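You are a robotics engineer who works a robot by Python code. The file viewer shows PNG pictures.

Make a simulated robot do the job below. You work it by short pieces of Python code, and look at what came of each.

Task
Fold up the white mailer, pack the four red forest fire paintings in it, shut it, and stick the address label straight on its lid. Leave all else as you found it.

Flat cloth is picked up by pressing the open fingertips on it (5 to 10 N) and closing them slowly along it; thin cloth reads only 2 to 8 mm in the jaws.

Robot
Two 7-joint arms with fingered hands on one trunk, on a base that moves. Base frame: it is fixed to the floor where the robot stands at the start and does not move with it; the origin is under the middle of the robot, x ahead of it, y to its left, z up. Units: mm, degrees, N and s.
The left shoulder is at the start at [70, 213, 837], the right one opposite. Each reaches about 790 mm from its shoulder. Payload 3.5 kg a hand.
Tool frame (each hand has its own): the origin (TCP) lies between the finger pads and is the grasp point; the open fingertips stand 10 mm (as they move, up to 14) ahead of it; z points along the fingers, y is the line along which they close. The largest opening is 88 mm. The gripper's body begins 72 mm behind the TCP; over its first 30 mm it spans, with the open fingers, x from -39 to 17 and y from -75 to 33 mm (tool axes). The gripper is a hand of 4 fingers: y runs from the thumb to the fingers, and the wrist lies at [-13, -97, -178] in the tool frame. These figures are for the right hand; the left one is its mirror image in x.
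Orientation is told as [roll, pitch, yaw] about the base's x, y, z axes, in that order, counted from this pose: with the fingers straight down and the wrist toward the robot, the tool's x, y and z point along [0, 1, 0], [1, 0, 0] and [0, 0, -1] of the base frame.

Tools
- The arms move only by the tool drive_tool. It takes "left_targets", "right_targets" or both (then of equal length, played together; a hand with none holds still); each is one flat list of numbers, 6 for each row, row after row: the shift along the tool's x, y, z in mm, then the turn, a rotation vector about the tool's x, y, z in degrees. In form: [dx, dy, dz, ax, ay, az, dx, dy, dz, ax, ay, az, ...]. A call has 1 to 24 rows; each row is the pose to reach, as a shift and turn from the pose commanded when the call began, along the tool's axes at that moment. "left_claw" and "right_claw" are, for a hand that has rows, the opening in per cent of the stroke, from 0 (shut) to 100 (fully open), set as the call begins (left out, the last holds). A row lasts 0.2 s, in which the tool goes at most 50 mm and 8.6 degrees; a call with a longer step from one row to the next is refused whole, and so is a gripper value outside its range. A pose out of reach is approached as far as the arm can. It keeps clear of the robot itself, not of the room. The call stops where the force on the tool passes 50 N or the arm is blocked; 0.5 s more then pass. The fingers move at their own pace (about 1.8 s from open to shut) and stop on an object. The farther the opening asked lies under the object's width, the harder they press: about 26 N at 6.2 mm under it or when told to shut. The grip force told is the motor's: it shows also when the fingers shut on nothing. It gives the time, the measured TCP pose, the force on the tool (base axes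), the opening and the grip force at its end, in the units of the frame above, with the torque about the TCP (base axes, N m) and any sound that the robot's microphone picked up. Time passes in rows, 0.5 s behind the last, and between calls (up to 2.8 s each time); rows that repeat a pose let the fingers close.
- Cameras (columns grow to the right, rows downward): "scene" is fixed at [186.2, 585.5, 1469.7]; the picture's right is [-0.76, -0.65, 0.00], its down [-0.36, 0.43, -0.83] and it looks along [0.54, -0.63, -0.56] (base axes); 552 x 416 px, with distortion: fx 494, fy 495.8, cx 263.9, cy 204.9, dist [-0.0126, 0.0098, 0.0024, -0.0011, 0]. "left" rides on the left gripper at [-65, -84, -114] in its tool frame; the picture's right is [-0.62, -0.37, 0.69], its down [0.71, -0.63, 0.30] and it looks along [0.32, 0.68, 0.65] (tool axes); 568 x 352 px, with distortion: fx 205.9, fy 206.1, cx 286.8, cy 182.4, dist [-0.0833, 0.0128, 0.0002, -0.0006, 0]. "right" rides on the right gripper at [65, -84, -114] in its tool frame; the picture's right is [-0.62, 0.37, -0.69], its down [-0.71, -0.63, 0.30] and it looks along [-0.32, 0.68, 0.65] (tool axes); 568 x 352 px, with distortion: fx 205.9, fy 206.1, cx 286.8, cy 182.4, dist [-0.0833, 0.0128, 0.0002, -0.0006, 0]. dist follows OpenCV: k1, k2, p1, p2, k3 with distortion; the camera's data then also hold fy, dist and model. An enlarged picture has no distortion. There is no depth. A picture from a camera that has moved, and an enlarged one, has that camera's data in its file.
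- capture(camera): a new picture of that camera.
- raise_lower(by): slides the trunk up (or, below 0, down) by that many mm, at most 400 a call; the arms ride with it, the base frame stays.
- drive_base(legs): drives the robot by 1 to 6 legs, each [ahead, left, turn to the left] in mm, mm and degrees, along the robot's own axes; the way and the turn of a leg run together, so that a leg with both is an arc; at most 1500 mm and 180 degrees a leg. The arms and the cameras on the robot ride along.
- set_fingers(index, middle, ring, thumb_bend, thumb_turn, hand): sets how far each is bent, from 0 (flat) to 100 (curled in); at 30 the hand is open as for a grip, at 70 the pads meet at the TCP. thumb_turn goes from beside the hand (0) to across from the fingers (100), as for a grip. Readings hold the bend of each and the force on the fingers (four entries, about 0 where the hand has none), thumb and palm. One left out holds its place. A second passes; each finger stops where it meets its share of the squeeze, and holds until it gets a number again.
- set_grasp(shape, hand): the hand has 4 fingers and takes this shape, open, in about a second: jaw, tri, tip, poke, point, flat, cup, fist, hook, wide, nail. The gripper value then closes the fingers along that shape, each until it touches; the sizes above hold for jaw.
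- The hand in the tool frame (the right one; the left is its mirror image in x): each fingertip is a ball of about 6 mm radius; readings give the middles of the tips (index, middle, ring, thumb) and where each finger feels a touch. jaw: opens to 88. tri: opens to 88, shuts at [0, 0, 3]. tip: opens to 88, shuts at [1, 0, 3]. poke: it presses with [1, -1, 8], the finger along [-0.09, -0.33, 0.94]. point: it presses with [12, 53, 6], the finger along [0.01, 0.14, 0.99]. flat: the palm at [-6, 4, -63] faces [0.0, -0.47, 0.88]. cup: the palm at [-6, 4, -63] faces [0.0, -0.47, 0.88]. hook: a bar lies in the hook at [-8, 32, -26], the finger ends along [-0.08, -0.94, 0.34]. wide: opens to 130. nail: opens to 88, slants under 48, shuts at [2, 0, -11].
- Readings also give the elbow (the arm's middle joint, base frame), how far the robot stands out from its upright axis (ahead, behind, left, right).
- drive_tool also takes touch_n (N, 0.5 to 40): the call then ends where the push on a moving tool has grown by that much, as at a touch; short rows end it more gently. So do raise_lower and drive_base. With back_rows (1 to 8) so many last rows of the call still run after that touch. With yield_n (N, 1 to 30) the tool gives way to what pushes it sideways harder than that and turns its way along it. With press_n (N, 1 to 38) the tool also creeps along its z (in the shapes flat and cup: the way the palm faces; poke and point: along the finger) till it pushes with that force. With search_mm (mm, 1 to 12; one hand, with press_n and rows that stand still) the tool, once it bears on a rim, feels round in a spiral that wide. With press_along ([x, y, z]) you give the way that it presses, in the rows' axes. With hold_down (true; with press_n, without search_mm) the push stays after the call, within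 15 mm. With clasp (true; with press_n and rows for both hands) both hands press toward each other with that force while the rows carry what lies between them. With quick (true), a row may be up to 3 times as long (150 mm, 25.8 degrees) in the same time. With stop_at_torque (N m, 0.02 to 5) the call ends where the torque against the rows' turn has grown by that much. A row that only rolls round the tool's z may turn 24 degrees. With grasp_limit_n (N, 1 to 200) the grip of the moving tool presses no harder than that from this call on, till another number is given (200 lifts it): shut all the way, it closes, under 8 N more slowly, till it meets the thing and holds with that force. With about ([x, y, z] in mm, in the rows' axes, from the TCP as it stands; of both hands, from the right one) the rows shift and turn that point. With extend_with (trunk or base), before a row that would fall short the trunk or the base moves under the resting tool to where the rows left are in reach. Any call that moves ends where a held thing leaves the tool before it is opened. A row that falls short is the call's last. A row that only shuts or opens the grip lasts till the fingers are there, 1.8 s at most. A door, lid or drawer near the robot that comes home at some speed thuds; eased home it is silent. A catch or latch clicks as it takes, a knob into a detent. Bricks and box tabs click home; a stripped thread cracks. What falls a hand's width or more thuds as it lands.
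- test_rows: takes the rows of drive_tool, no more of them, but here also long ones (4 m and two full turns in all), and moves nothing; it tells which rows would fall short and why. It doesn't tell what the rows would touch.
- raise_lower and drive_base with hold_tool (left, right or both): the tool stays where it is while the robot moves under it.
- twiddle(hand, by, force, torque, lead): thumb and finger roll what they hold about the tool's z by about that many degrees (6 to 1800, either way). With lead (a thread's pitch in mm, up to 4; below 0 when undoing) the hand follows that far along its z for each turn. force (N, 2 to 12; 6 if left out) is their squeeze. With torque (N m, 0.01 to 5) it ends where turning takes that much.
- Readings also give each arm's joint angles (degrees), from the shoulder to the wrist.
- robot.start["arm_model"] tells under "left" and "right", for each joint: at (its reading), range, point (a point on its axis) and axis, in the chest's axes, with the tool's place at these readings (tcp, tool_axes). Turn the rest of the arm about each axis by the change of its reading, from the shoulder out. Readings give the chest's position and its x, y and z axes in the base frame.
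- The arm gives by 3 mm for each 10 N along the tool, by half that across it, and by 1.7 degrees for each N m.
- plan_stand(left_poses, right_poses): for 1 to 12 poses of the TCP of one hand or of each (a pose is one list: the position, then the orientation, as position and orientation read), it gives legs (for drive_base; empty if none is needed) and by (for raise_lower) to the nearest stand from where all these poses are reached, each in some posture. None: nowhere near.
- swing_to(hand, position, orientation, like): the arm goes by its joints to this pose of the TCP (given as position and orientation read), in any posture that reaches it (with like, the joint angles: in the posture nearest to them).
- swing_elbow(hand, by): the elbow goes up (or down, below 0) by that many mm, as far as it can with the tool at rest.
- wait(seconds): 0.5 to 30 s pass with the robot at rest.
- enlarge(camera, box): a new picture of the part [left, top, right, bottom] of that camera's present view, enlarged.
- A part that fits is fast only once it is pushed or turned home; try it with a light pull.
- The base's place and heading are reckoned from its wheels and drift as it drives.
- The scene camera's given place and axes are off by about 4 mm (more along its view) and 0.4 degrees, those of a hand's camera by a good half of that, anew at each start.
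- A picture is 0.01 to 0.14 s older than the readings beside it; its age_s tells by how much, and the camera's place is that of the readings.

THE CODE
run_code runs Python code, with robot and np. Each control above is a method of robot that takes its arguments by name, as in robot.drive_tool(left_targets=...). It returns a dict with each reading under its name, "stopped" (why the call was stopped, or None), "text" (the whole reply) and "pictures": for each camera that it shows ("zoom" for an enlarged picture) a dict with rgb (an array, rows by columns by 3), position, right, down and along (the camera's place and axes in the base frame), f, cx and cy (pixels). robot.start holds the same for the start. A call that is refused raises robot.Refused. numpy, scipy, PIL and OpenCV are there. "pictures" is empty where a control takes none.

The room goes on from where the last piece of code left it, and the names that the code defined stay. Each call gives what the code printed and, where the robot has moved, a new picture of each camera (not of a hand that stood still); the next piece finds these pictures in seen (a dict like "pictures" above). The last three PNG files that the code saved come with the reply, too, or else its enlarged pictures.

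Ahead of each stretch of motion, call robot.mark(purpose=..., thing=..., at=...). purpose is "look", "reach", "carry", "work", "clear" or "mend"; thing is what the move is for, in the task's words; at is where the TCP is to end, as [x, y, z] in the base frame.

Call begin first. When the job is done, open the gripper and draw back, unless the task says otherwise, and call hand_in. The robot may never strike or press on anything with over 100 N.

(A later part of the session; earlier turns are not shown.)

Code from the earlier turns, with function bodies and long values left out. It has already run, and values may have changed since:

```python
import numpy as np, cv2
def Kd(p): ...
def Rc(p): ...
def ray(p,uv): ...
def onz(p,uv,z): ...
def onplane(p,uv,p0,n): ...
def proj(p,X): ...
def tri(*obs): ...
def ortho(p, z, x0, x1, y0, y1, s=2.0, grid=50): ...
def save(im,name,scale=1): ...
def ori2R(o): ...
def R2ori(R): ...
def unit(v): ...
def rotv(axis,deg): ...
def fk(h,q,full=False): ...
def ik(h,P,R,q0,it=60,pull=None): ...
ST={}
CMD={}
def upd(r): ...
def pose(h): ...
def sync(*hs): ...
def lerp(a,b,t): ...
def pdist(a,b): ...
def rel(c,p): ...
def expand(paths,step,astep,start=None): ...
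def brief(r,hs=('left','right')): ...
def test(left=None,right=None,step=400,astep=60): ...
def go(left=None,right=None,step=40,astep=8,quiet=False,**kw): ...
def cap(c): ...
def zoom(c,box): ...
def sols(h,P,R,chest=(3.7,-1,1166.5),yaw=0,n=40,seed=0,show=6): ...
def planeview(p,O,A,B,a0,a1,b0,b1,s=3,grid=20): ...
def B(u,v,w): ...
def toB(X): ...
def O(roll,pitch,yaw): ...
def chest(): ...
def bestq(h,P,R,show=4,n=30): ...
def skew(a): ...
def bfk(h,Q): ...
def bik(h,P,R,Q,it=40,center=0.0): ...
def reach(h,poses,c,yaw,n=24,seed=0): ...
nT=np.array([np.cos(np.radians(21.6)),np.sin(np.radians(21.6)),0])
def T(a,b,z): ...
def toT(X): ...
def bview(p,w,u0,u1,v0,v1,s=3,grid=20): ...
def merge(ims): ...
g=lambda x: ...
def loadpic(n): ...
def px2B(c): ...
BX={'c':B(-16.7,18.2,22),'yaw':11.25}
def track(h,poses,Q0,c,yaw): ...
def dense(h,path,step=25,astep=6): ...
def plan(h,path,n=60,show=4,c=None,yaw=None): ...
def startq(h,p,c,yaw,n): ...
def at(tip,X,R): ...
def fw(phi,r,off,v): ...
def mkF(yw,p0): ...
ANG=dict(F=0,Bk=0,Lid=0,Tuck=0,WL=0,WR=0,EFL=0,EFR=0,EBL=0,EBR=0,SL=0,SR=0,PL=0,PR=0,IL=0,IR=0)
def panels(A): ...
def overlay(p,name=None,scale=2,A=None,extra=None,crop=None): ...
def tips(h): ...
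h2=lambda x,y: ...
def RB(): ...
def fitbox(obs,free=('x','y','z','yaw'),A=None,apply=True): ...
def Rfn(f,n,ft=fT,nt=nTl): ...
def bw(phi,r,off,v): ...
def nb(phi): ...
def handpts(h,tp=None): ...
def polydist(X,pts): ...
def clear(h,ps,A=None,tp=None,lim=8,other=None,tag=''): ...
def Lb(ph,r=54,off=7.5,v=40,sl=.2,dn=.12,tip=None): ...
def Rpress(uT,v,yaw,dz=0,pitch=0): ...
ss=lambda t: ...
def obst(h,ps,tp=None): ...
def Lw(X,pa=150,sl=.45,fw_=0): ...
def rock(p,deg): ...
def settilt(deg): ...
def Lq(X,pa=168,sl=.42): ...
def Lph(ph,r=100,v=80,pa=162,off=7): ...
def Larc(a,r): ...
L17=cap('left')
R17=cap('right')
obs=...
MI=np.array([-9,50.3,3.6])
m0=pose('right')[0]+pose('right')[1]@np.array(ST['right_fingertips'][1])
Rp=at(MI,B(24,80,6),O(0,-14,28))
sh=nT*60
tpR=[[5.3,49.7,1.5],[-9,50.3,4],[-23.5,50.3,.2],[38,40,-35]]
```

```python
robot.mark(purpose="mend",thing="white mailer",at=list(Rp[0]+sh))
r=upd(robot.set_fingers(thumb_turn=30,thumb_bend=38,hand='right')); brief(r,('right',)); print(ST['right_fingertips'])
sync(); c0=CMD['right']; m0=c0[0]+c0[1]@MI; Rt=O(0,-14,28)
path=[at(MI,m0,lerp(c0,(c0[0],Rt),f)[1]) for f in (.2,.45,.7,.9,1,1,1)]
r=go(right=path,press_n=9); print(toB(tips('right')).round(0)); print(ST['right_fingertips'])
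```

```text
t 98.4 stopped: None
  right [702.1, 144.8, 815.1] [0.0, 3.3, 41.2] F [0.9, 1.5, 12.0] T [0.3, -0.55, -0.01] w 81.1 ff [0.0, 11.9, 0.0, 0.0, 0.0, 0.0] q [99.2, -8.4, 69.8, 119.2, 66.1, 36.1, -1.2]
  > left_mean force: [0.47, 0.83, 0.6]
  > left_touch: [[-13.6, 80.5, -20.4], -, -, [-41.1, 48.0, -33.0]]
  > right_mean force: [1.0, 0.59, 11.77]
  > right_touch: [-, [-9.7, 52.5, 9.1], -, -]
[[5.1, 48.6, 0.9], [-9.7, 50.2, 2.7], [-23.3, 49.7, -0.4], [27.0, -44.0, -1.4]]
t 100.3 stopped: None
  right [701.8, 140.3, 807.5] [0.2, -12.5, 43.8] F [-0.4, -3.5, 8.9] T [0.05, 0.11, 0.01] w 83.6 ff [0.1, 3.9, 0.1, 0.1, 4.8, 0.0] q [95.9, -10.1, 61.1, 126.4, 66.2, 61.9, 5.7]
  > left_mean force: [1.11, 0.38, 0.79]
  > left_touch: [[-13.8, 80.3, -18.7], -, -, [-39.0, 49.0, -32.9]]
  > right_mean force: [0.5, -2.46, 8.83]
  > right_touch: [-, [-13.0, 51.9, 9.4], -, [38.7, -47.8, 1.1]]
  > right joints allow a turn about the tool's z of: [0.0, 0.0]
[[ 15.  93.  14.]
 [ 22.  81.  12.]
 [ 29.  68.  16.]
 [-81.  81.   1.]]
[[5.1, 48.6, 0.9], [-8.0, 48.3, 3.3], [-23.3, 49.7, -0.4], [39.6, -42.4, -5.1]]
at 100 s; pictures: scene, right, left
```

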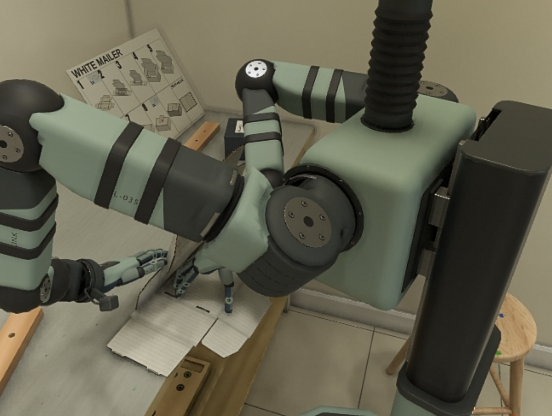

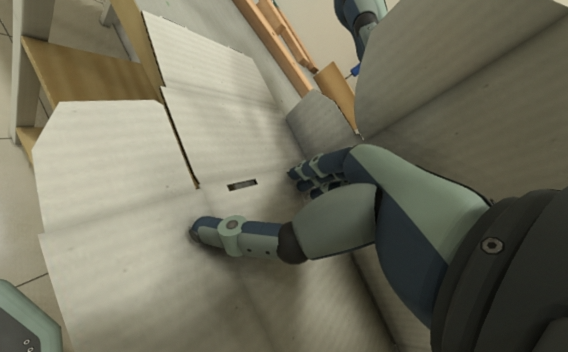

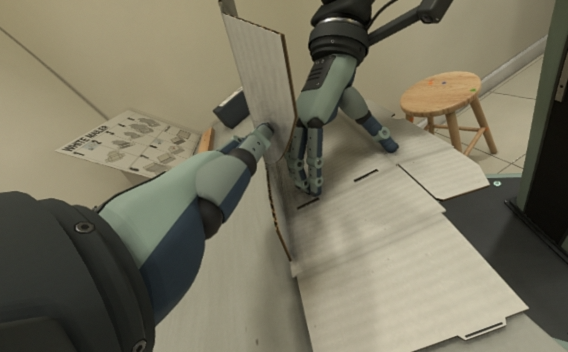

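```python
print(ST['right_bend'])
r=upd(robot.set_fingers(thumb_bend=90,hand='right')); brief(r); print(ST['right_fingertips'],ST['right_bend']); print(toB(tips('right')).round(0))
```

```text
[31.0, 30.0, 30.0, 37.0, 80.0]
t 101.3 stopped: None
  left [730.8, 244.8, 856.5] [-18.6, -13.1, -67.4] F [1.6, 0.5, 0.9] T [-0.07, 0.06, 0.06] w 80.6 ff [1.2, 0.0, 0.0, 0.0, 0.4, 0.1] q [126.3, 25.9, -19.8, 113.8, -53.4, -30.8, -80.9]
  right [702.5, 140.0, 807.5] [0.3, -12.6, 43.7] F [-0.6, -1.5, 7.8] T [0.1, 0.13, -0.08] w 79.7 ff [0.1, 3.6, 0.1, 0.0, 4.1, 0.0] q [95.8, -10.1, 61.0, 126.3, 66.0, 62.0, 5.5]
  > left_mean force: [1.21, 0.51, 0.38]
  > left_touch: [[-12.8, 80.0, -18.4], -, -, [-39.0, 49.1, -32.4]]
  > right_mean force: [-0.09, -2.81, 8.34]
  > right_touch: [-, [-10.8, 52.3, 9.6], -, [45.2, -41.5, 0.3]]
[[5.1, 48.6, 0.9], [-7.8, 48.9, 3.9], [-23.3, 49.7, -0.4], [44.1, -35.8, -6.8]] [31.0, 30.0, 30.0, 36.0, 76.0]
[[ 16.  92.  14.]
 [ 23.  81.  12.]
 [ 30.  68.  16.]
 [-77.  87.   4.]]
at 101 s; pictures: scene, right
```

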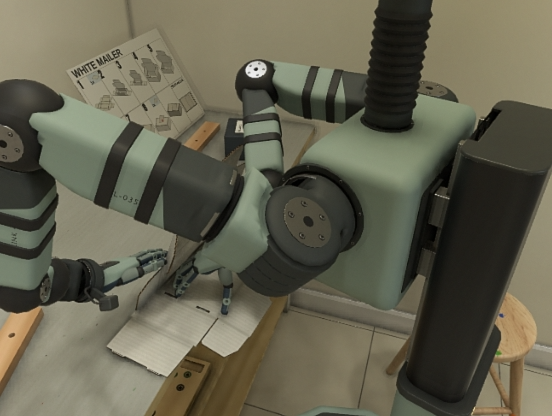

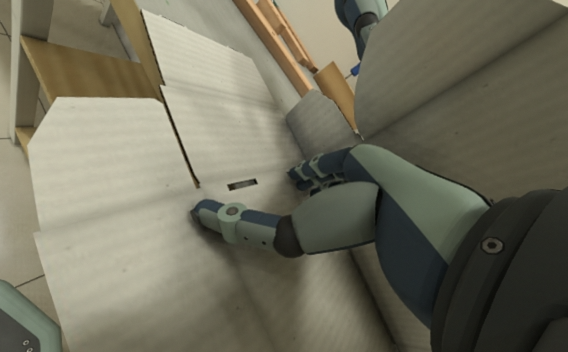

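```python
sync(); c0=CMD['right']; l0=CMD['left']; m0=c0[0]+c0[1]@MI
R1=O(0,-6,28); m1=m0+sh+[0,0,-7]
Rs=[at(MI,m0+sh*ss(f)+[0,0,-7*min(1,2*f)],lerp(c0,(c0[0],R1),min(1,2*f))[1]) for f in np.arange(1,10)/9]
Ls=[(l0[0]+sh*ss(f)+[0,0,-2*min(1,2*f)],l0[1]) for f in np.arange(1,10)/9]
r=go(left=Ls,right=Rs); print(ST['right_fingertips'],ST['right_bend'])
BX['c']=BX['c']+sh*.9; print(toB(tips('right')).round(0),toB(tips('left')).round(0))
```

```text
t 103.1 stopped: stopped in row 7 (right hand): the held thing left the tool; the commanded pose is now the measured one
  left [768.5, 261.5, 856.3] [-18.5, -13.1, -67.4] F [0.8, 0.8, -0.5] T [-0.02, 0.03, 0.09] w 80.6 ff [0.8, 0.1, 0.1, 0.0, 0.4, 0.0] q [123.2, 28.0, -15.4, 103.2, -53.9, -35.2, -74.0]
  right [736.1, 154.4, 806.7] [-0.3, -7.0, 44.0] F [-1.9, -0.1, 1.4] T [0.0, -0.04, 0.01] w 83.6 ff [0.0, 0.5, 0.9, 0.0, 0.0, 0.0] q [99.4, -5.2, 61.8, 118.7, 50.7, 48.4, -13.8]
  > left_touch: [[-13.8, 81.3, -19.3], -, -, [-41.1, 49.0, -34.4]]
  > right_touch: [-, [-9.5, 51.6, 10.1], [-26.6, 55.0, -0.6], -]
  > left joints allow a turn about the tool's z of: [140.0, -310.0]
  > right joints allow a turn about the tool's z of: [30.0, -130.0]
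  > stopped in row 7 (right hand): the held thing left the tool; the commanded pose is now the measured one
[[5.1, 48.6, 0.9], [-6.9, 49.5, 4.7], [-23.3, 49.7, -0.4], [62.1, -27.3, -20.2]] [31.0, 30.0, 30.0, 44.0, 55.0]
[[ -1.  92.   9.]
 [  6.  82.   5.]
 [ 13.  67.  10.]
 [-97. 106.  20.]] [[ 25.  86.  94.]
 [ 43.  78.  86.]
 [ 61.  86.  82.]
 [  3. 122. 112.]]
at 103 s; pictures: scene, right, left
```

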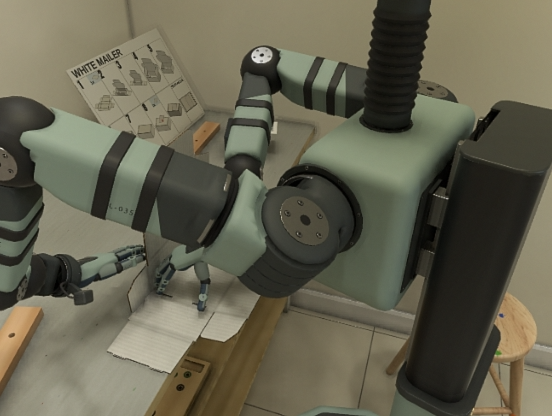

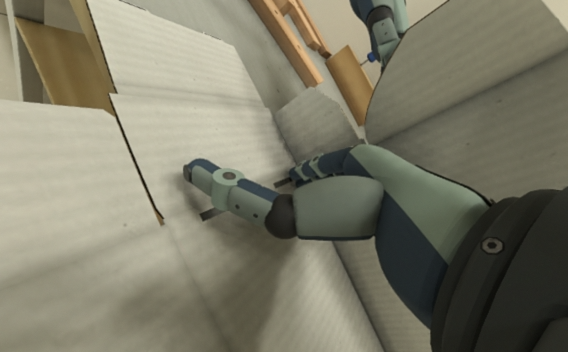

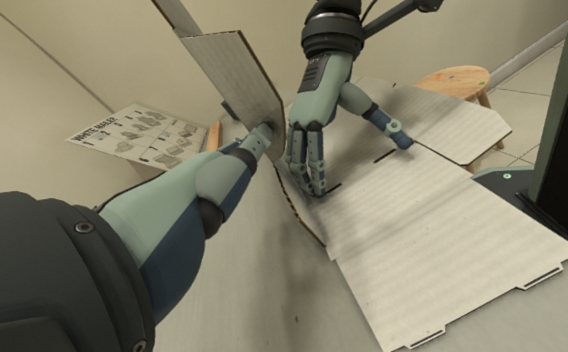

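```python
L18=cap('left'); R18=cap('right'); overlay(L18,'a.png',extra=tips('left')); overlay(R18,'b.png')
```

```text
at 103 s; pictures: a.png, b.png
```

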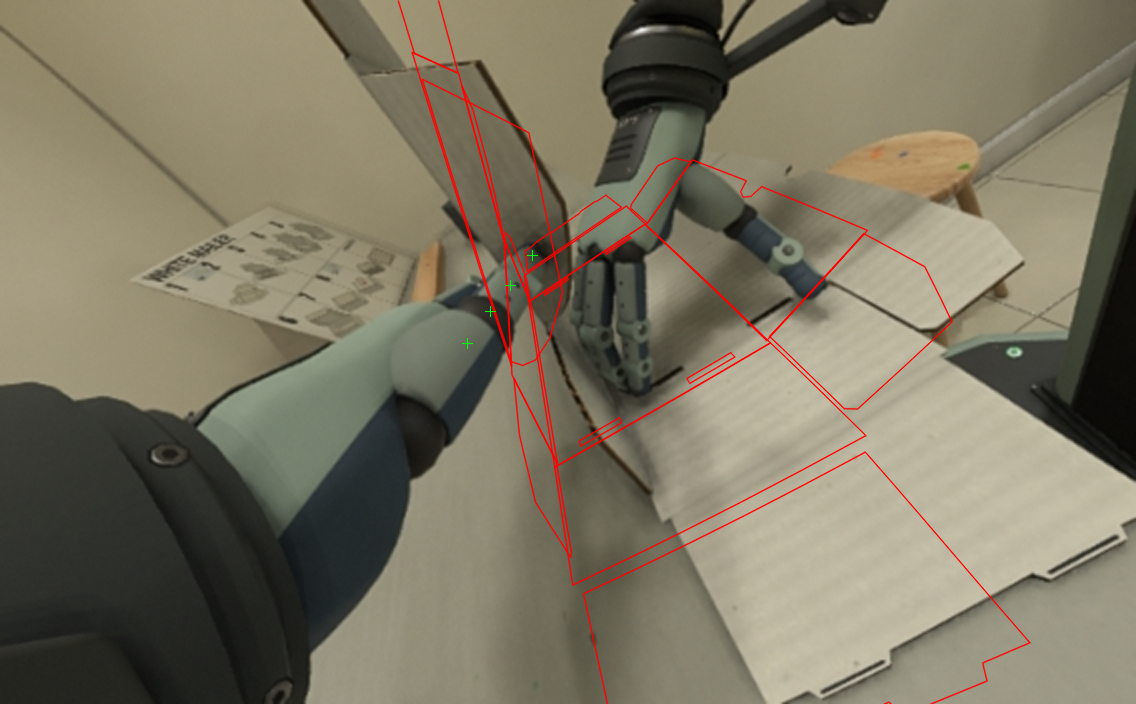

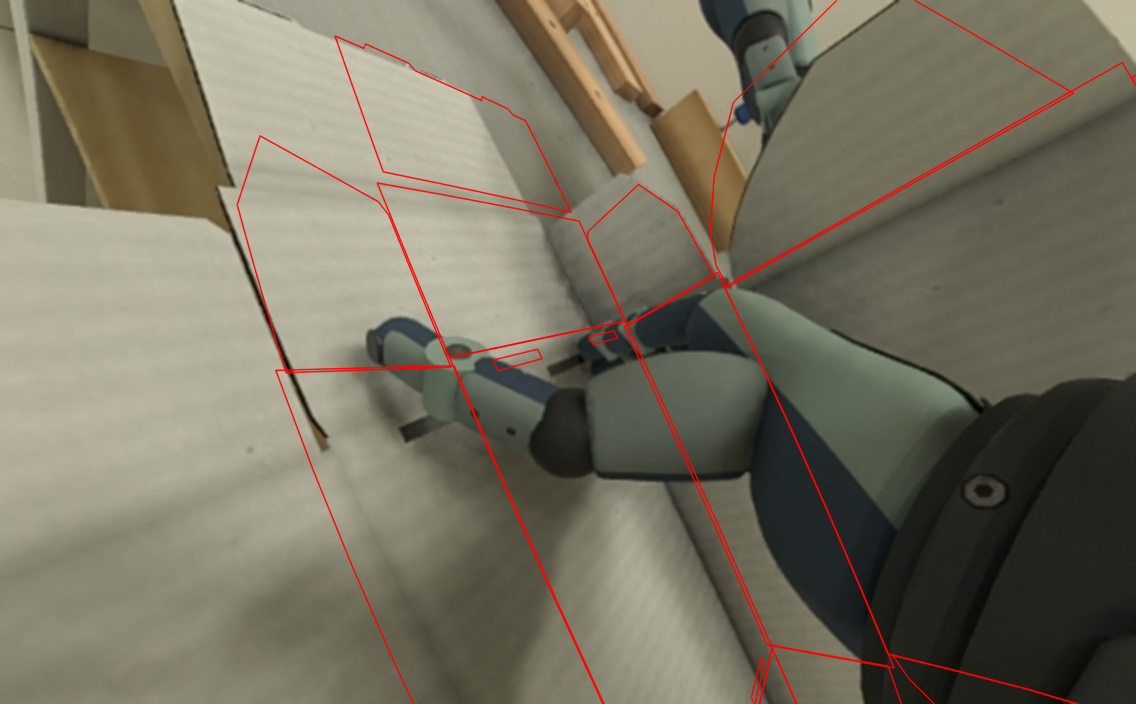

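```python
r=upd(robot.wait(seconds=0.5)); brief(r); print(ST['right_fingertips'],ST['right_bend'])
BX['c']=BX['c']-sh*.8; ANG['Bk']=85
obs=[(L18,'floor',(21.5,101),h2(682,369)),(L18,'floor',(-35,101),h2(769,312)),(L18,'SL',(67.5,176.3),h2(663,523)),(L18,'SL',(-67.5,176.3),h2(946,352)),(L18,'IL',(60.5,249),h2(768,704)),(L18,'Lid',(265,96.8,-2.7),h2(346,60)),(L18,'WL',(238,156,-1.3),h2(479,62)),(L18,'WL',(192,156,-1.3),h2(566,205)),(L18,'EFL',(-118,166),h2(1023,262)),(L18,'F',(-135,10),h2(803,172)),
(R18,'floor',(-48.5,101),h2(402,436)),(R18,'floor',(21.5,101),h2(550,372)),(R18,'SL',(-67.5,176.3),h2(219,186)),(R18,'WL',(192,156),h2(811,62)),(R18,'EBL',(118,166),h2(625,174))]
d=fitbox(obs,('x','y','yaw','Bk','Lid','WL','F'))
print(toT(BX['c']),toB(tips('left')).round(0),toB(tips('right')).round(0))
clear('right',pose('right'),lim=12)
```

```text
t 103.7 stopped: None
  left [768.6, 261.2, 856.5] [-18.6, -13.0, -67.4] F [2.1, 0.7, 0.2] T [-0.03, 0.06, 0.09] w 80.6 ff [1.3, 0.0, 0.0, 0.1, 0.2, 0.0] q [123.2, 27.9, -15.3, 103.2, -53.9, -35.2, -74.0]
  right [736.3, 154.5, 806.5] [-0.3, -7.0, 44.0] F [-1.5, -0.7, 2.1] T [0.04, -0.09, -0.01] w 90.3 ff [0.1, 1.1, 1.1, 0.1, 0.0, 0.0] q [99.3, -5.3, 61.8, 118.6, 50.7, 48.4, -13.9]
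  > left_mean force: [0.97, 0.59, -0.21]
  > left_touch: [[-13.9, 79.7, -19.2], -, -, -]
  > right_mean force: [-0.77, -0.4, 1.22]
  > right_touch: [-, [-7.6, 51.5, 9.3], [-27.1, 54.3, -1.7], -]
[[5.1, 48.6, 0.9], [-7.5, 48.9, 4.3], [-23.3, 49.7, -0.4], [75.5, -22.3, -32.2]] [31.0, 30.0, 31.0, 42.0, 35.0]
{'x': 760.8, 'y': 83.1, 'yaw': 19.3, 'Bk': 92.0, 'Lid': -0.5, 'WL': 34.7, 'F': 7.3} res [0.7 0.7 0.5 1.  2.4 1.6 1.5 0.9 1.4 3.4 2.  1.1 5.  4.8 4.7]
[ 737.98610573 -202.77635087  802.79999   ] [[ 69.  91.  93.]
 [ 86.  83.  86.]
 [103.  90.  82.]
 [ 49. 130. 112.]] [[ 42. 100.   9.]
 [ 48.  89.   5.]
 [ 55.  75.  10.]
 [-55. 133.  33.]]
 {'floor:middle2': -1, 'table:middle2': 2, 'floor:index2': 3, 'floor:ring2': 4, 'Bk:ring2': 4, 'SL:index2': 5, 'Bk:ring1': 7, 'Bk:middle2': 11, 'Bk:middle1': 12}
at 104 s; pictures: scene, right
```

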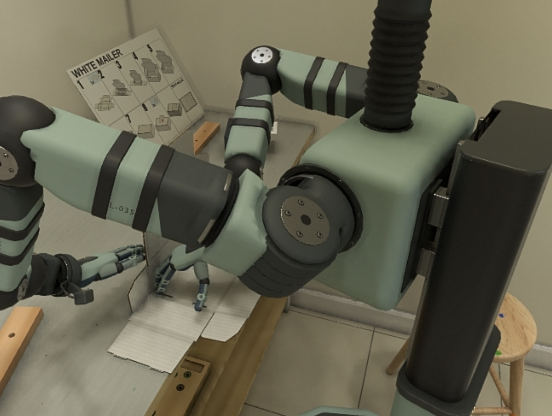

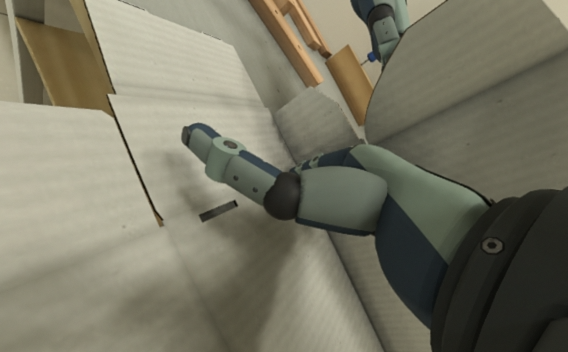

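```python
sync(); c0=CMD['right']; l0=CMD['left']; sh=nT*42
IT=np.array([-9.3,79,-17.]); 
r=go(left=[(l0[0]+sh,l0[1])],right=[(c0[0]+sh+[0,0,1],c0[1])],step=9)
BX['c']=BX['c']+sh
i0=toB(pose('left')[0]+pose('left')[1]@IT); print(i0)
L0=CMD['left']
def Larc(a,r,v=84): return at(IT,B(67+r*np.cos(np.radians(a)),v,-1+r*np.sin(np.radians(a))),L0[1])
r=go(left=[Larc(75,96,88),Larc(62,97,86),Larc(52,98,86)],step=16,quiet=True); brief(r)
ANG['Bk']=55
```

```text
t 105.8 stopped: None
  left [807.5, 276.8, 854.9] [-18.6, -13.1, -67.4] F [1.9, 0.9, 0.2] T [-0.05, 0.05, 0.09] w 0.1 ff [1.1, 0.0, 0.0, 0.0, 0.2, 0.0] q [118.7, 30.6, -9.6, 91.1, -54.4, -40.8, -67.0]
  right [774.0, 169.4, 808.4] [-0.3, -6.8, 44.1] F [-1.3, -0.8, 0.9] T [0.0, -0.01, -0.02] w 92.7 ff [0.0, 0.1, 1.8, 0.0, 0.0, 0.0] q [100.1, -3.5, 60.4, 111.0, 42.0, 42.3, -24.4]
  > left_touch: [[-14.8, 81.7, -19.9], -, -, -]
  > right_touch: [-, -, [-25.9, 53.7, -1.0], -]
  > left joints allow a turn about the tool's z of: [50.0, -310.0]
  > right joints allow a turn about the tool's z of: [40.0, -130.0]
[66.91865205 92.95922216 88.58735133]
  off left 3.3 0.4
t 107.4 stopped: None
  left [864.6, 289.6, 840.3] [-18.7, -12.9, -67.7] F [-0.3, 0.4, -0.1] T [-0.02, 0.0, -0.04] w 80.2 ff [0.1, 0.0, 0.1, 0.0, 0.1, 0.0] q [106.1, 33.4, 4.5, 69.3, -54.5, -50.2, -57.4]
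  right [774.1, 169.6, 808.4] [-0.3, -6.8, 44.1] F [-0.3, 0.6, -0.5] T [0.01, -0.02, -0.01] w 92.7 ff [0.1, 0.0, 0.0, 0.1, 0.1, 0.0] q [100.1, -3.5, 60.4, 111.0, 42.0, 42.2, -24.4]
  > left joints allow a turn about the tool's z of: [20.0, -270.0]
at 107 s; pictures: scene, right, left
```

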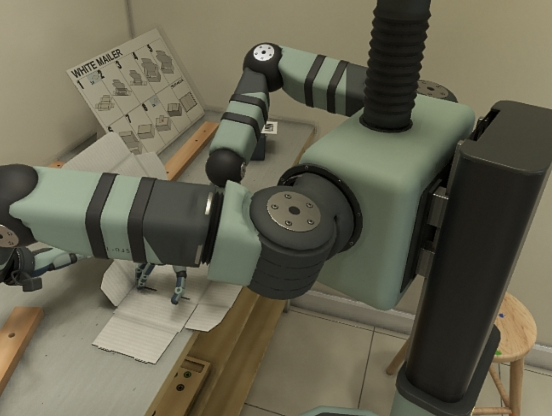

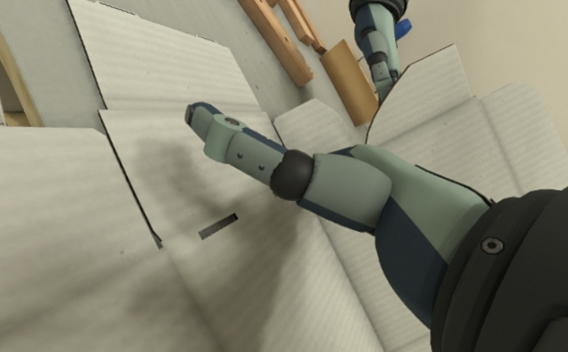

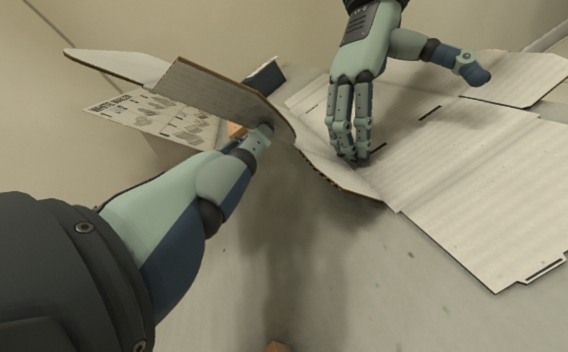

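```python
L19=cap('left'); R19=cap('right'); overlay(L19,'a.png',extra=tips('left')); overlay(R19,'b.png')
```

```text
at 107 s; pictures: a.png, b.png
```

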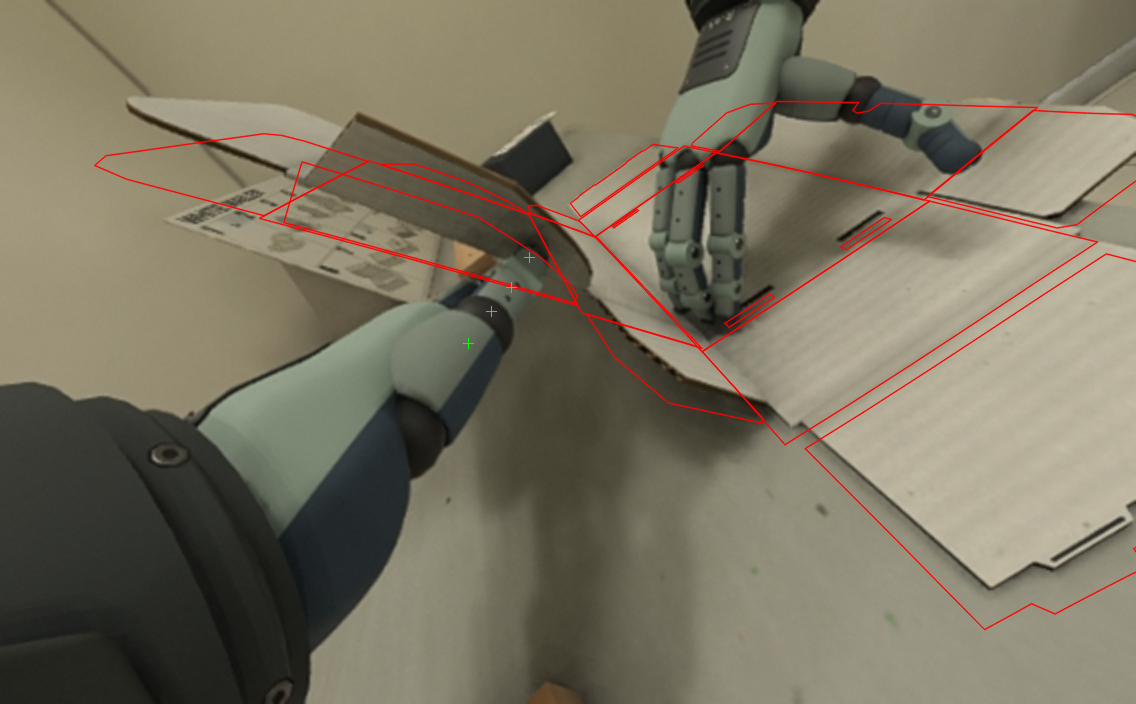

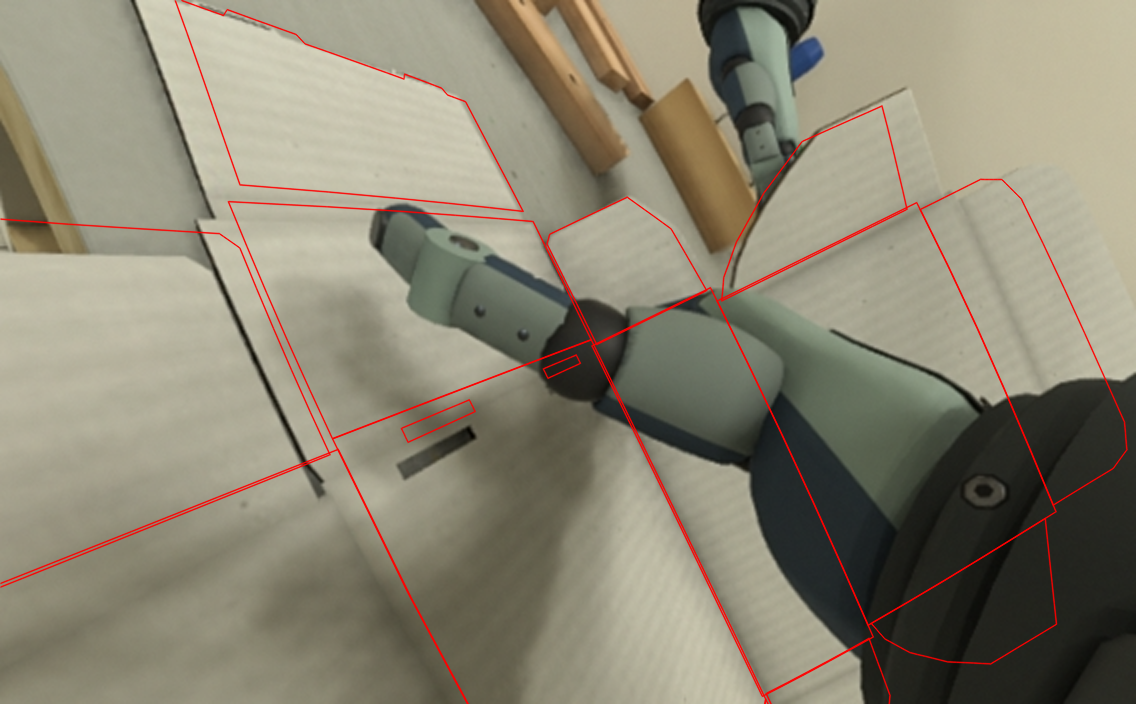

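```python
obs=[(L19,'floor',(21.5,101),h2(772,288)),(L19,'floor',(-35,101),h2(861,226)),(L19,'SL',(67.5,176.3),h2(792,425)),(L19,'SL',(-67.5,176.3),h2(1081,234)),(L19,'IL',(60.5,249),h2(991,585)),(L19,'Lid',(265,96.8,-2.7),h2(288,174)),(L19,'WL',(238,156,-1.3),h2(358,116)),(L19,'WL',(192,156,-1.3),h2(516,186)),(L19,'floor',(35,-101),h2(626,219)),
(R19,'floor',(-35,101),h2(437,452)),(R19,'SL',(-67.5,176.3),h2(196,220)),(R19,'WL',(192,156),h2(818,131)),(R19,'WL',(238,156),h2(908,88)),(R19,'EBL',(118,166),h2(630,197)),(R19,'IL',(60.5,249),h2(466,102))]
d=fitbox(obs,('x','y','yaw','Bk','Lid','WL')); ANG['F']=8
print(toT(BX['c']),toB(tips('left')).round(0),toB(tips('right')).round(0))
sync(); c0=CMD['right']
Rs=(B(-3,-222,9),O(0,0,15))
path=[(c0[0]+RB()@np.array([-20,0,25]),c0[1]),(B(-25,-60,60),O(0,-3,22)),(B(-5,-200,40),O(0,0,15)),(Rs[0]+[0,0,4],Rs[1])]
tp70=[[5.2,36.5,2.6],[-9.4,36.6,2.7],[-23.4,36.9,-0.4],[-0.2,-38.7,2.2]]
for ph in (100,120,135,150,165): clear('right',Rs,A={**ANG,'Bk':ph},tp=tp70,lim=25,tag=ph)
t=test(right=path)
if 'every row' in t['text']:
    robot.mark(purpose="reach",thing="white mailer",at=list(Rs[0]))
    r=go(right=path,step=[16,35,35,14],right_claw=70); print(ST['right_fingertips'],toB(tips('right')).round(0))
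```

```text
{'x': 798.7, 'y': 91.2, 'yaw': 20.2, 'Bk': 61.9, 'Lid': -3.6, 'WL': 32.1} res [1.5 1.4 0.7 3.  1.7 3.4 4.8 2.7 3.4 1.7 3.  2.8 2.4 1.9 4.2]
[ 776.14185182 -209.23796205  802.79999   ] [[131.  90.  77.]
 [148.  80.  70.]
 [166.  87.  66.]
 [113. 127.  96.]] [[ 46. 106.  10.]
 [ 52.  95.   7.]
 [ 59.  82.  12.]
 [-49. 143.  39.]]
100 {'IR:index2': 0, 'IR:middle2': 0, 'IR:thumb2': 1, 'IR:ring2': 3, 'table:middle2': 3, 'SR:index2': 25}
120 {'IR:index2': 0, 'IR:middle2': 0, 'IR:thumb2': 1, 'IR:ring2': 3, 'table:middle2': 3, 'SR:index2': 25}
135 {'IR:index2': 0, 'IR:middle2': 0, 'IR:thumb2': 1, 'IR:ring2': 3, 'table:middle2': 3, 'SR:index2': 25}
150 {'IR:index2': 0, 'IR:middle2': 0, 'IR:thumb2': 1, 'IR:ring2': 3, 'table:middle2': 3, 'SR:index2': 25}
165 {'IR:index2': 0, 'IR:middle2': 0, 'IR:thumb2': 1, 'IR:ring2': 3, 'table:middle2': 3, 'SR:index2': 25}
every row is in reach
right fingertips at the last pose, as now bent (base frame): [[910.0, -85.0, 812.0], [917.0, -95.0, 810.0], [928.0, -107.0, 814.0], [812.0, -66.0, 851.0]]
t 111.7 stopped: None
  right [873.2, -116.0, 815.1] [0.1, 0.1, 35.2] F [-0.9, 0.1, 0.0] T [0.0, 0.01, 0.03] w 59.0 ff [0.0, 0.1, 0.0, 0.1, 0.1, 0.1] q [107.7, 52.1, 48.0, 119.1, 26.9, 21.3, -65.8]
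  > right joints allow a turn about the tool's z of: [260.0, -180.0]
[[4.8, 36.7, 3.5], [-8.8, 35.7, 3.0], [-23.1, 38.0, -0.4], [0.0, -38.1, 2.4]] [[  33. -206.    9.]
 [  35. -219.    9.]
 [  41. -233.   13.]
 [ -38. -230.   10.]]
at 112 s; pictures: scene, right
```

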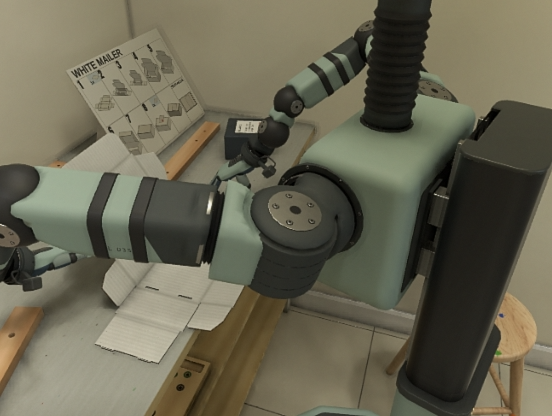

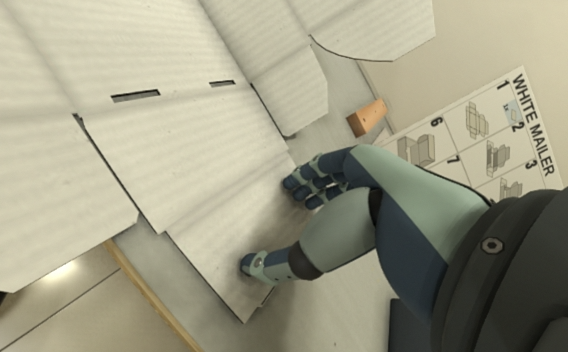

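```python
sync(); robot.mark(purpose="work",thing="white mailer",at=list(Rs[0]))
r=go(right=[(CMD['right'][0]+[0,0,-6],CMD['right'][1])]*6,press_n=26,hold_down=True)
TPL=np.array([[-9.3,79,-17.],[9.5,88.5,-15.5],[27.5,81,-19],[-38,45,-38]])
def Lph(ph,r=96,v=82):
    pa=np.interp(ph,[130,170],[162,176]); f=np.interp(ph,[100,150],[-.3,-.1]); R=Rfn([f,-1,-.42],nb(pa)); a=ph
    for _ in range(4):
        p=at(TPL[0],bw(a,r,0,v),R); X=toB(TPL[:3]@R.T+p[0]); rr=np.hypot(X[:,2]+1,X[:,0]-67)
        a+=ph-(np.degrees(np.arctan2(X[:,2]+1,X[:,0]-67))+np.degrees(np.arcsin(7.3/rr))).max()
    return p
LP=[Lph(60),Lph(75),Lph(90,95),Lph(105,94),Lph(118,93),Lph(128,92)]
LP2=[Lph(140,92),Lph(152,92),Lph(163,92),Lph(171,92)]
t=test(left=LP+LP2); clear('left',LP2[-1],A={**ANG,'Bk':170,'Lid':3},lim=15)
if 'every row' in t['text']:
    robot.mark(purpose="work",thing="white mailer",at=list(LP2[-1][0]))
    r=go(left=LP,step=14); brief(r,('right',)); print(toB(tips('left')).round(0))
    ANG.update(Bk=125,Lid=7)
```

```text
t 113.4 stopped: None
  right [874.6, -114.5, 811.8] [0.0, -0.6, 35.0] F [-2.1, -3.4, 25.6] T [-0.21, 0.22, -0.08] w 60.7 ff [0.0, 10.9, 0.1, 0.0, 15.4, 0.0] q [106.9, 51.4, 47.7, 118.2, 25.6, 21.7, -66.3]
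  > left_mean force: [0.28, 0.14, -0.04]
  > right_mean force: [-1.26, -2.71, 26.01]
  > right_touch: [-, [-7.7, 35.5, 8.6], -, [2.7, -42.8, 9.0]]
  > right joints allow a turn about the tool's z of: [260.0, -180.0]
every row is in reach
left fingertips at the last pose, as now bent (base frame): [[750.0, 159.0, 829.0], [771.0, 156.0, 826.0], [787.0, 169.0, 825.0], [718.0, 188.0, 840.0]]
 {'Lid:middle2': 3, 'Bk:middle2': 4, 'Lid:index2': 4, 'Bk:ring2': 6, 'WL:index2': 11, 'Lid:ring2': 12}
t 116.1 stopped: None
  left [762.2, 242.8, 844.4] [-18.7, -13.5, -67.8] F [0.6, 0.1, 1.6] T [-0.09, -0.01, 0.1] w 0.0 ff [1.7, 0.1, 0.0, 0.0, 0.0, 0.0] q [120.5, 25.5, -14.8, 104.6, -55.0, -31.6, -75.2]
  > left_touch: [[-13.9, 79.2, -17.1], -, -, -]
  > right_touch: [-, [-7.7, 43.8, 10.0], -, [2.4, -41.7, 8.5]]
  > left joints allow a turn about the tool's z of: [140.0, -130.0]
t 116.1 stopped: None
  right [874.2, -114.4, 812.0] [0.1, -0.4, 35.1] F [-2.0, -2.4, 26.2] T [-0.25, 0.27, 0.0] w 64.8 ff [0.0, 8.7, 0.0, 0.1, 16.6, 0.1] q [106.9, 51.3, 47.7, 118.2, 25.6, 21.6, -66.3]
  > left_touch: [[-13.9, 79.2, -17.1], -, -, -]
  > right_touch: [-, [-7.7, 43.8, 10.0], -, [2.4, -41.7, 8.5]]
  > left joints allow a turn about the tool's z of: [140.0, -130.0]
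[[ 17.  81.  82.]
 [ 36.  72.  75.]
 [ 54.  79.  71.]
 [ -0. 119.  99.]]
at 116 s; pictures: scene, right, left
```

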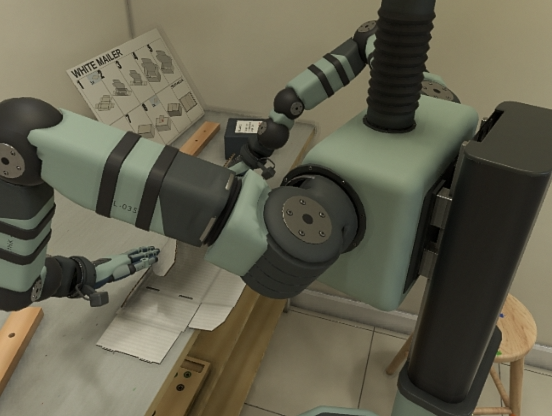

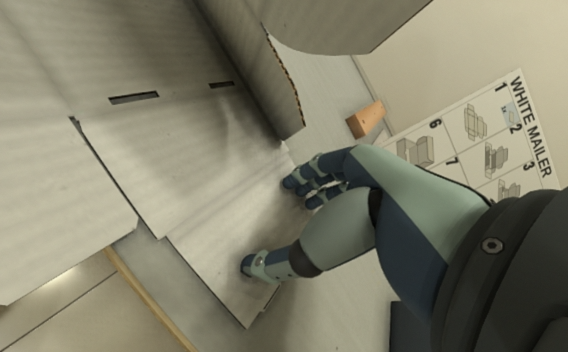

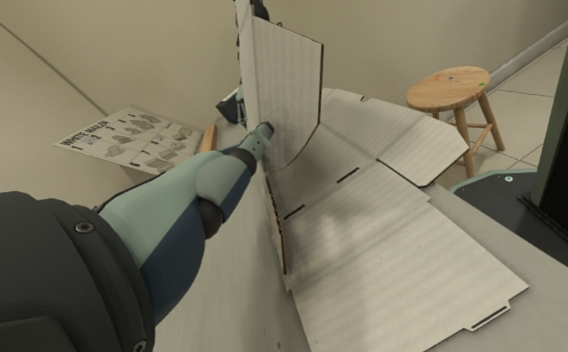

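```python
L20=cap('left'); R20=cap('right'); overlay(L20,'a.png',extra=tips('left')); overlay(R20,'b.png')
```

```text
at 116 s; pictures: a.png, b.png
```

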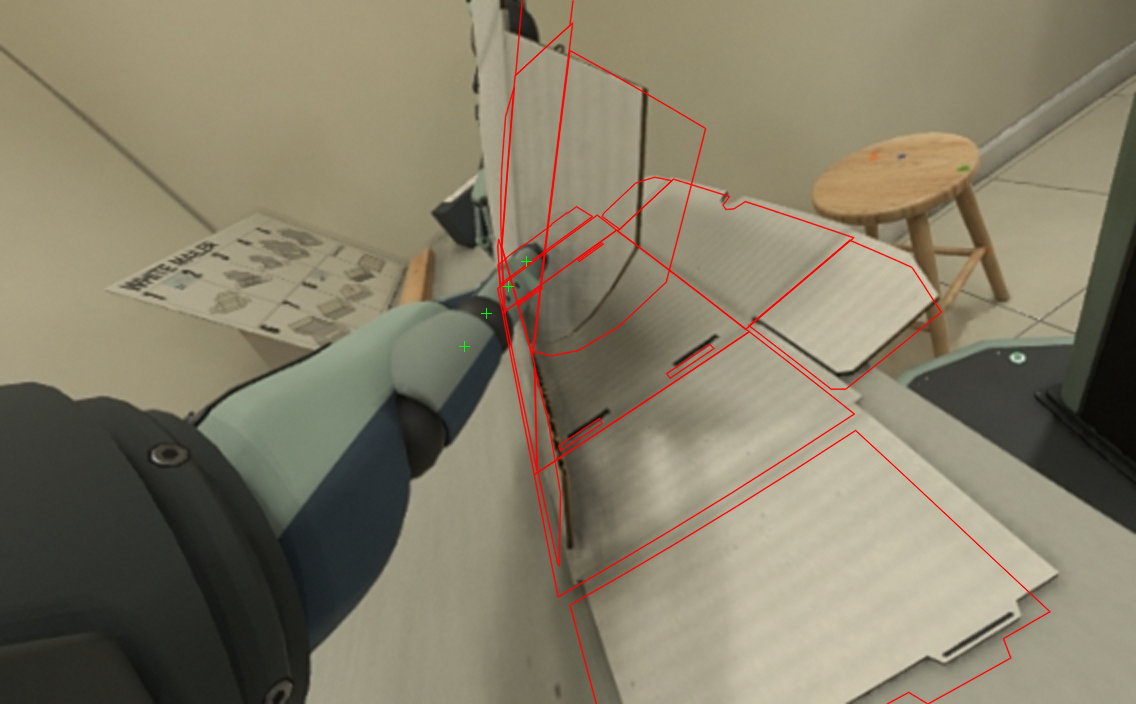

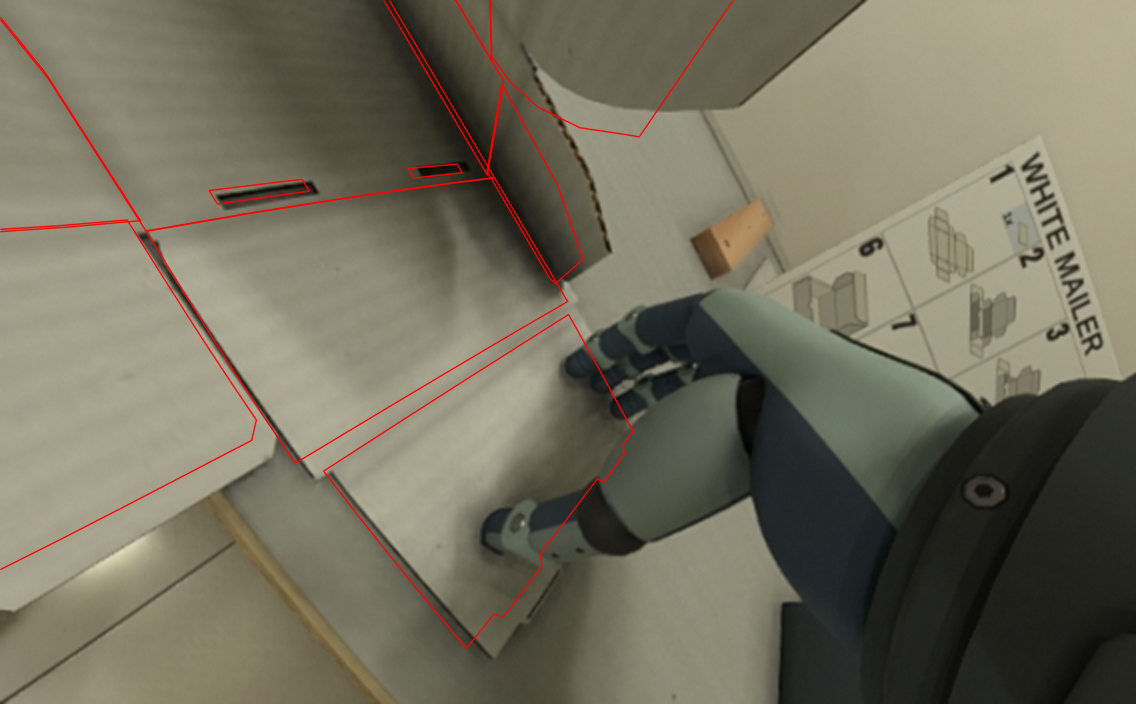

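```python
BX['c']=B(-4,-4,0); BX['yaw']+=1.3
LP2=[Lph(140,93),Lph(152,93),Lph(163,93),Lph(171,93)]
r=go(left=LP2,step=13); print(toB(tips('left')).round(0))
r=upd(robot.wait(seconds=1.5)); brief(r,('left',))
ANG.update(Bk=169,Lid=5); L21=cap('left'); R21=cap('right'); overlay(L21,'a.png',extra=tips('left')); overlay(R21,'b.png')
```

```text
off left 9.8 3.8
t 118.0 stopped: None
  left [731.2, 223.3, 795.7] [-3.7, -18.5, -70.6] F [3.9, 8.1, 18.3] T [-1.61, -0.4, 0.58] w 0.0 ff [7.1, 8.5, 3.3, 0.1, 0.0, 0.0] q [113.1, 26.9, -16.3, 116.0, -57.8, -13.1, -101.9]
  > left_touch: [[-10.8, 84.5, -25.4], [10.9, 94.1, -21.9], [27.1, 83.1, -18.6], -]
  > right_touch: [[8.6, 35.6, 9.4], [-7.8, 37.0, 9.6], -, [2.1, -39.5, 9.1]]
  > left joints allow a turn about the tool's z of: [110.0, -80.0]
[[-21.  79.  47.]
 [ -0.  69.  46.]
 [ 18.  77.  38.]
 [-43. 121.  47.]]
t 119.5 stopped: None
  left [731.9, 220.1, 797.7] [-3.6, -18.4, -71.0] F [3.1, -0.1, 19.2] T [-1.36, -0.41, 0.33] w 80.4 ff [6.1, 11.0, 2.2, 0.0, 0.0, 0.0] q [113.2, 26.4, -16.2, 116.2, -57.7, -13.1, -102.0]
  > left_mean force: [4.13, 2.6, 18.45]
  > left_touch: [[-8.7, 77.3, -15.3], [8.8, 90.0, -14.8], [24.5, 79.8, -15.0], -]
  > right_mean force: [-0.24, 0.11, 24.84]
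  > right_touch: [[8.7, 36.7, 10.1], [-8.8, 37.7, 10.0], -, [2.8, -39.0, 8.6]]
at 120 s; pictures: scene, right, left, a.png, b.png
```

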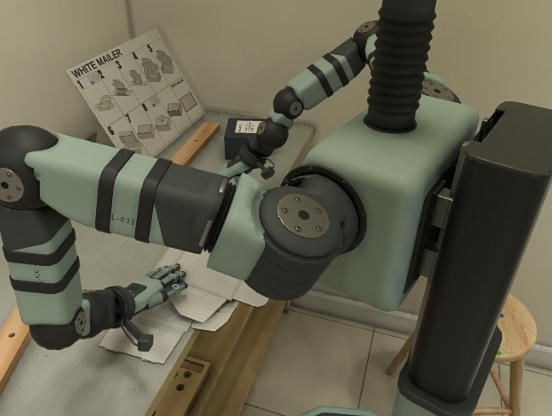

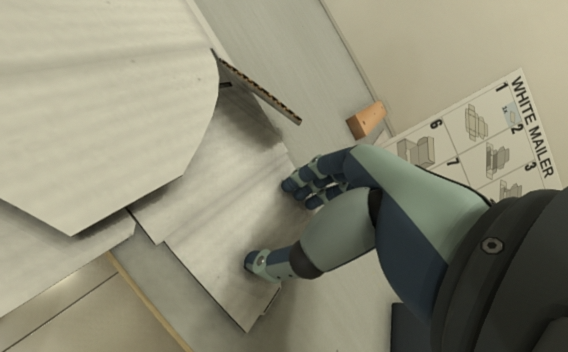

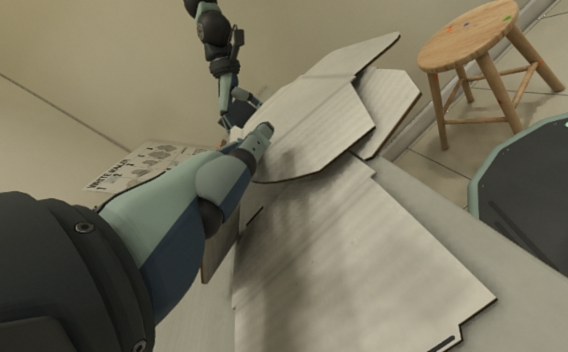

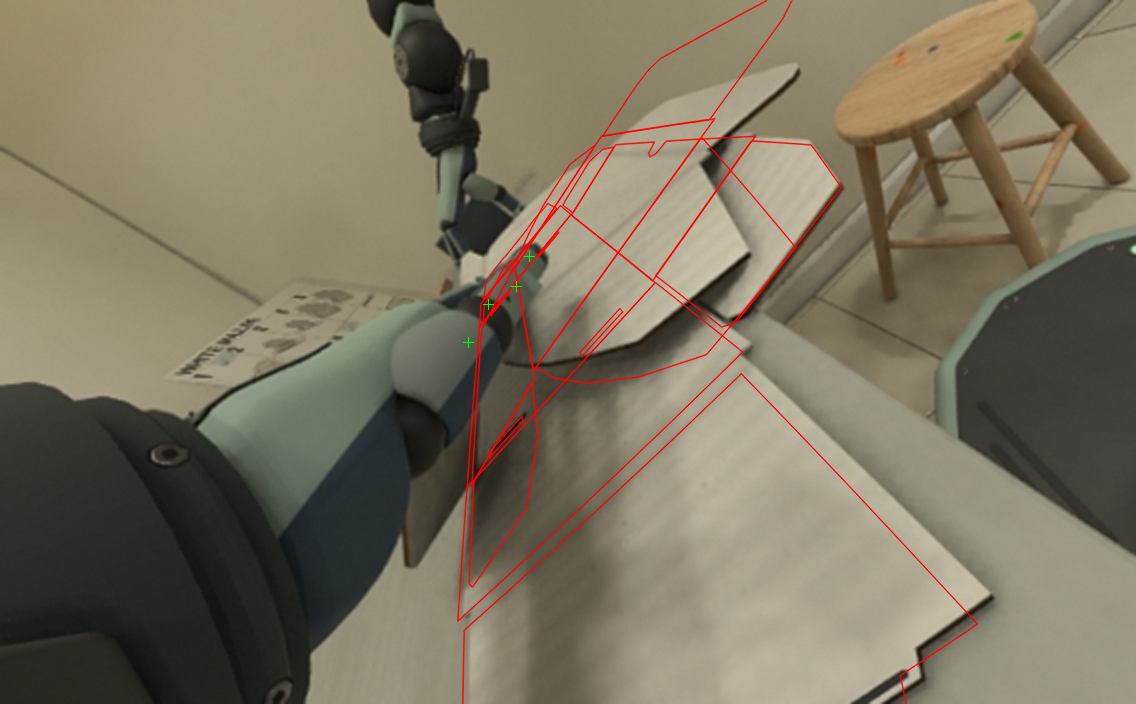

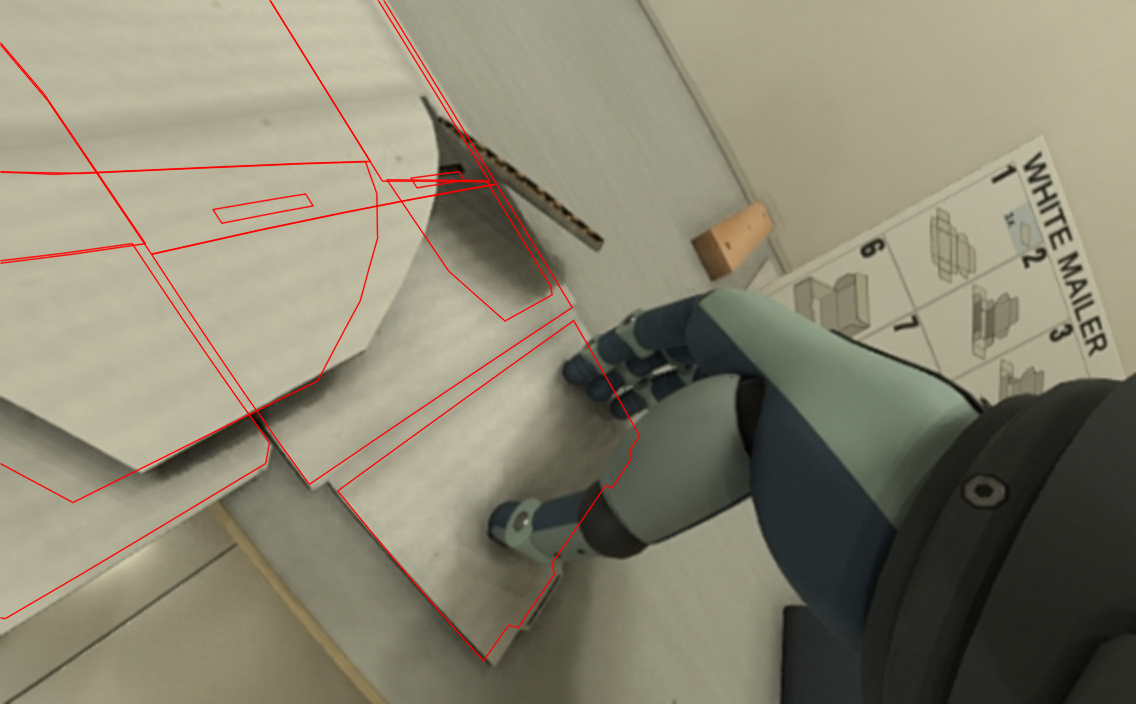

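```python
ANG.update(Bk=135,Lid=45); L21b=L21; R21b=R21
obs=[(R21,'EBR',(118,-166,-1.3),h2(602,245)),(R21,'Bk',(135.5,-104.5,-1.3),h2(424,98)),(R21,'WR',(192,-156),h2(366,350)),(R21,'WR',(238,-156),h2(141,471)),(R21,'IR',(-60.5,-249),h2(493,662)),(R21,'SR',(-67.5,-176.3),h2(312,487)),(L21,'IL',(-60.5,249),h2(992,595)),(L21,'SL',(-67.5,176.3),h2(751,344)),(L21,'EBL',(118,166,-1.3),h2(403,530)),(L21,'WL',(238,156),h2(749,253)),(L21,'Lid',(265,96.8),h2(709,148))]
sync('left')
r=go(left=[Lph(155,93),Lph(135,94),Lph(115,95),Lph(95,96),Lph(78,96)],step=[10,18,18,18,18])
try: d=fitbox(obs,('x','y','yaw','Bk','Lid','WL','WR'),apply=False)
except Exception as e: print(e)
ANG.update(Bk=80,Lid=20,WL=25)
```

```text
off left 11.2 3.5
t 125.0 stopped: None
  left [835.5, 267.3, 845.3] [-19.0, -10.5, -73.7] F [-0.4, -0.3, -0.3] T [-0.01, 0.01, -0.02] w 80.4 ff [0.0, 0.1, 0.1, 0.0, 0.0, 0.0] q [110.9, 27.8, -1.9, 77.2, -55.0, -48.5, -61.0]
  > right_touch: [[7.3, 35.0, 9.7], [-8.0, 37.0, 11.1], -, [2.0, -39.2, 9.2]]
  > left joints allow a turn about the tool's z of: [30.0, -330.0]
{'x': 792.6, 'y': 87.6, 'yaw': 21.9, 'Bk': 138.9, 'Lid': 50.9, 'WL': 15.0, 'WR': 9.0} res [19.7  9.5  5.3  7.9  5.3  3.9  3.9  1.7 15.4  4.1  4.4]
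at 125 s; pictures: scene, left
```

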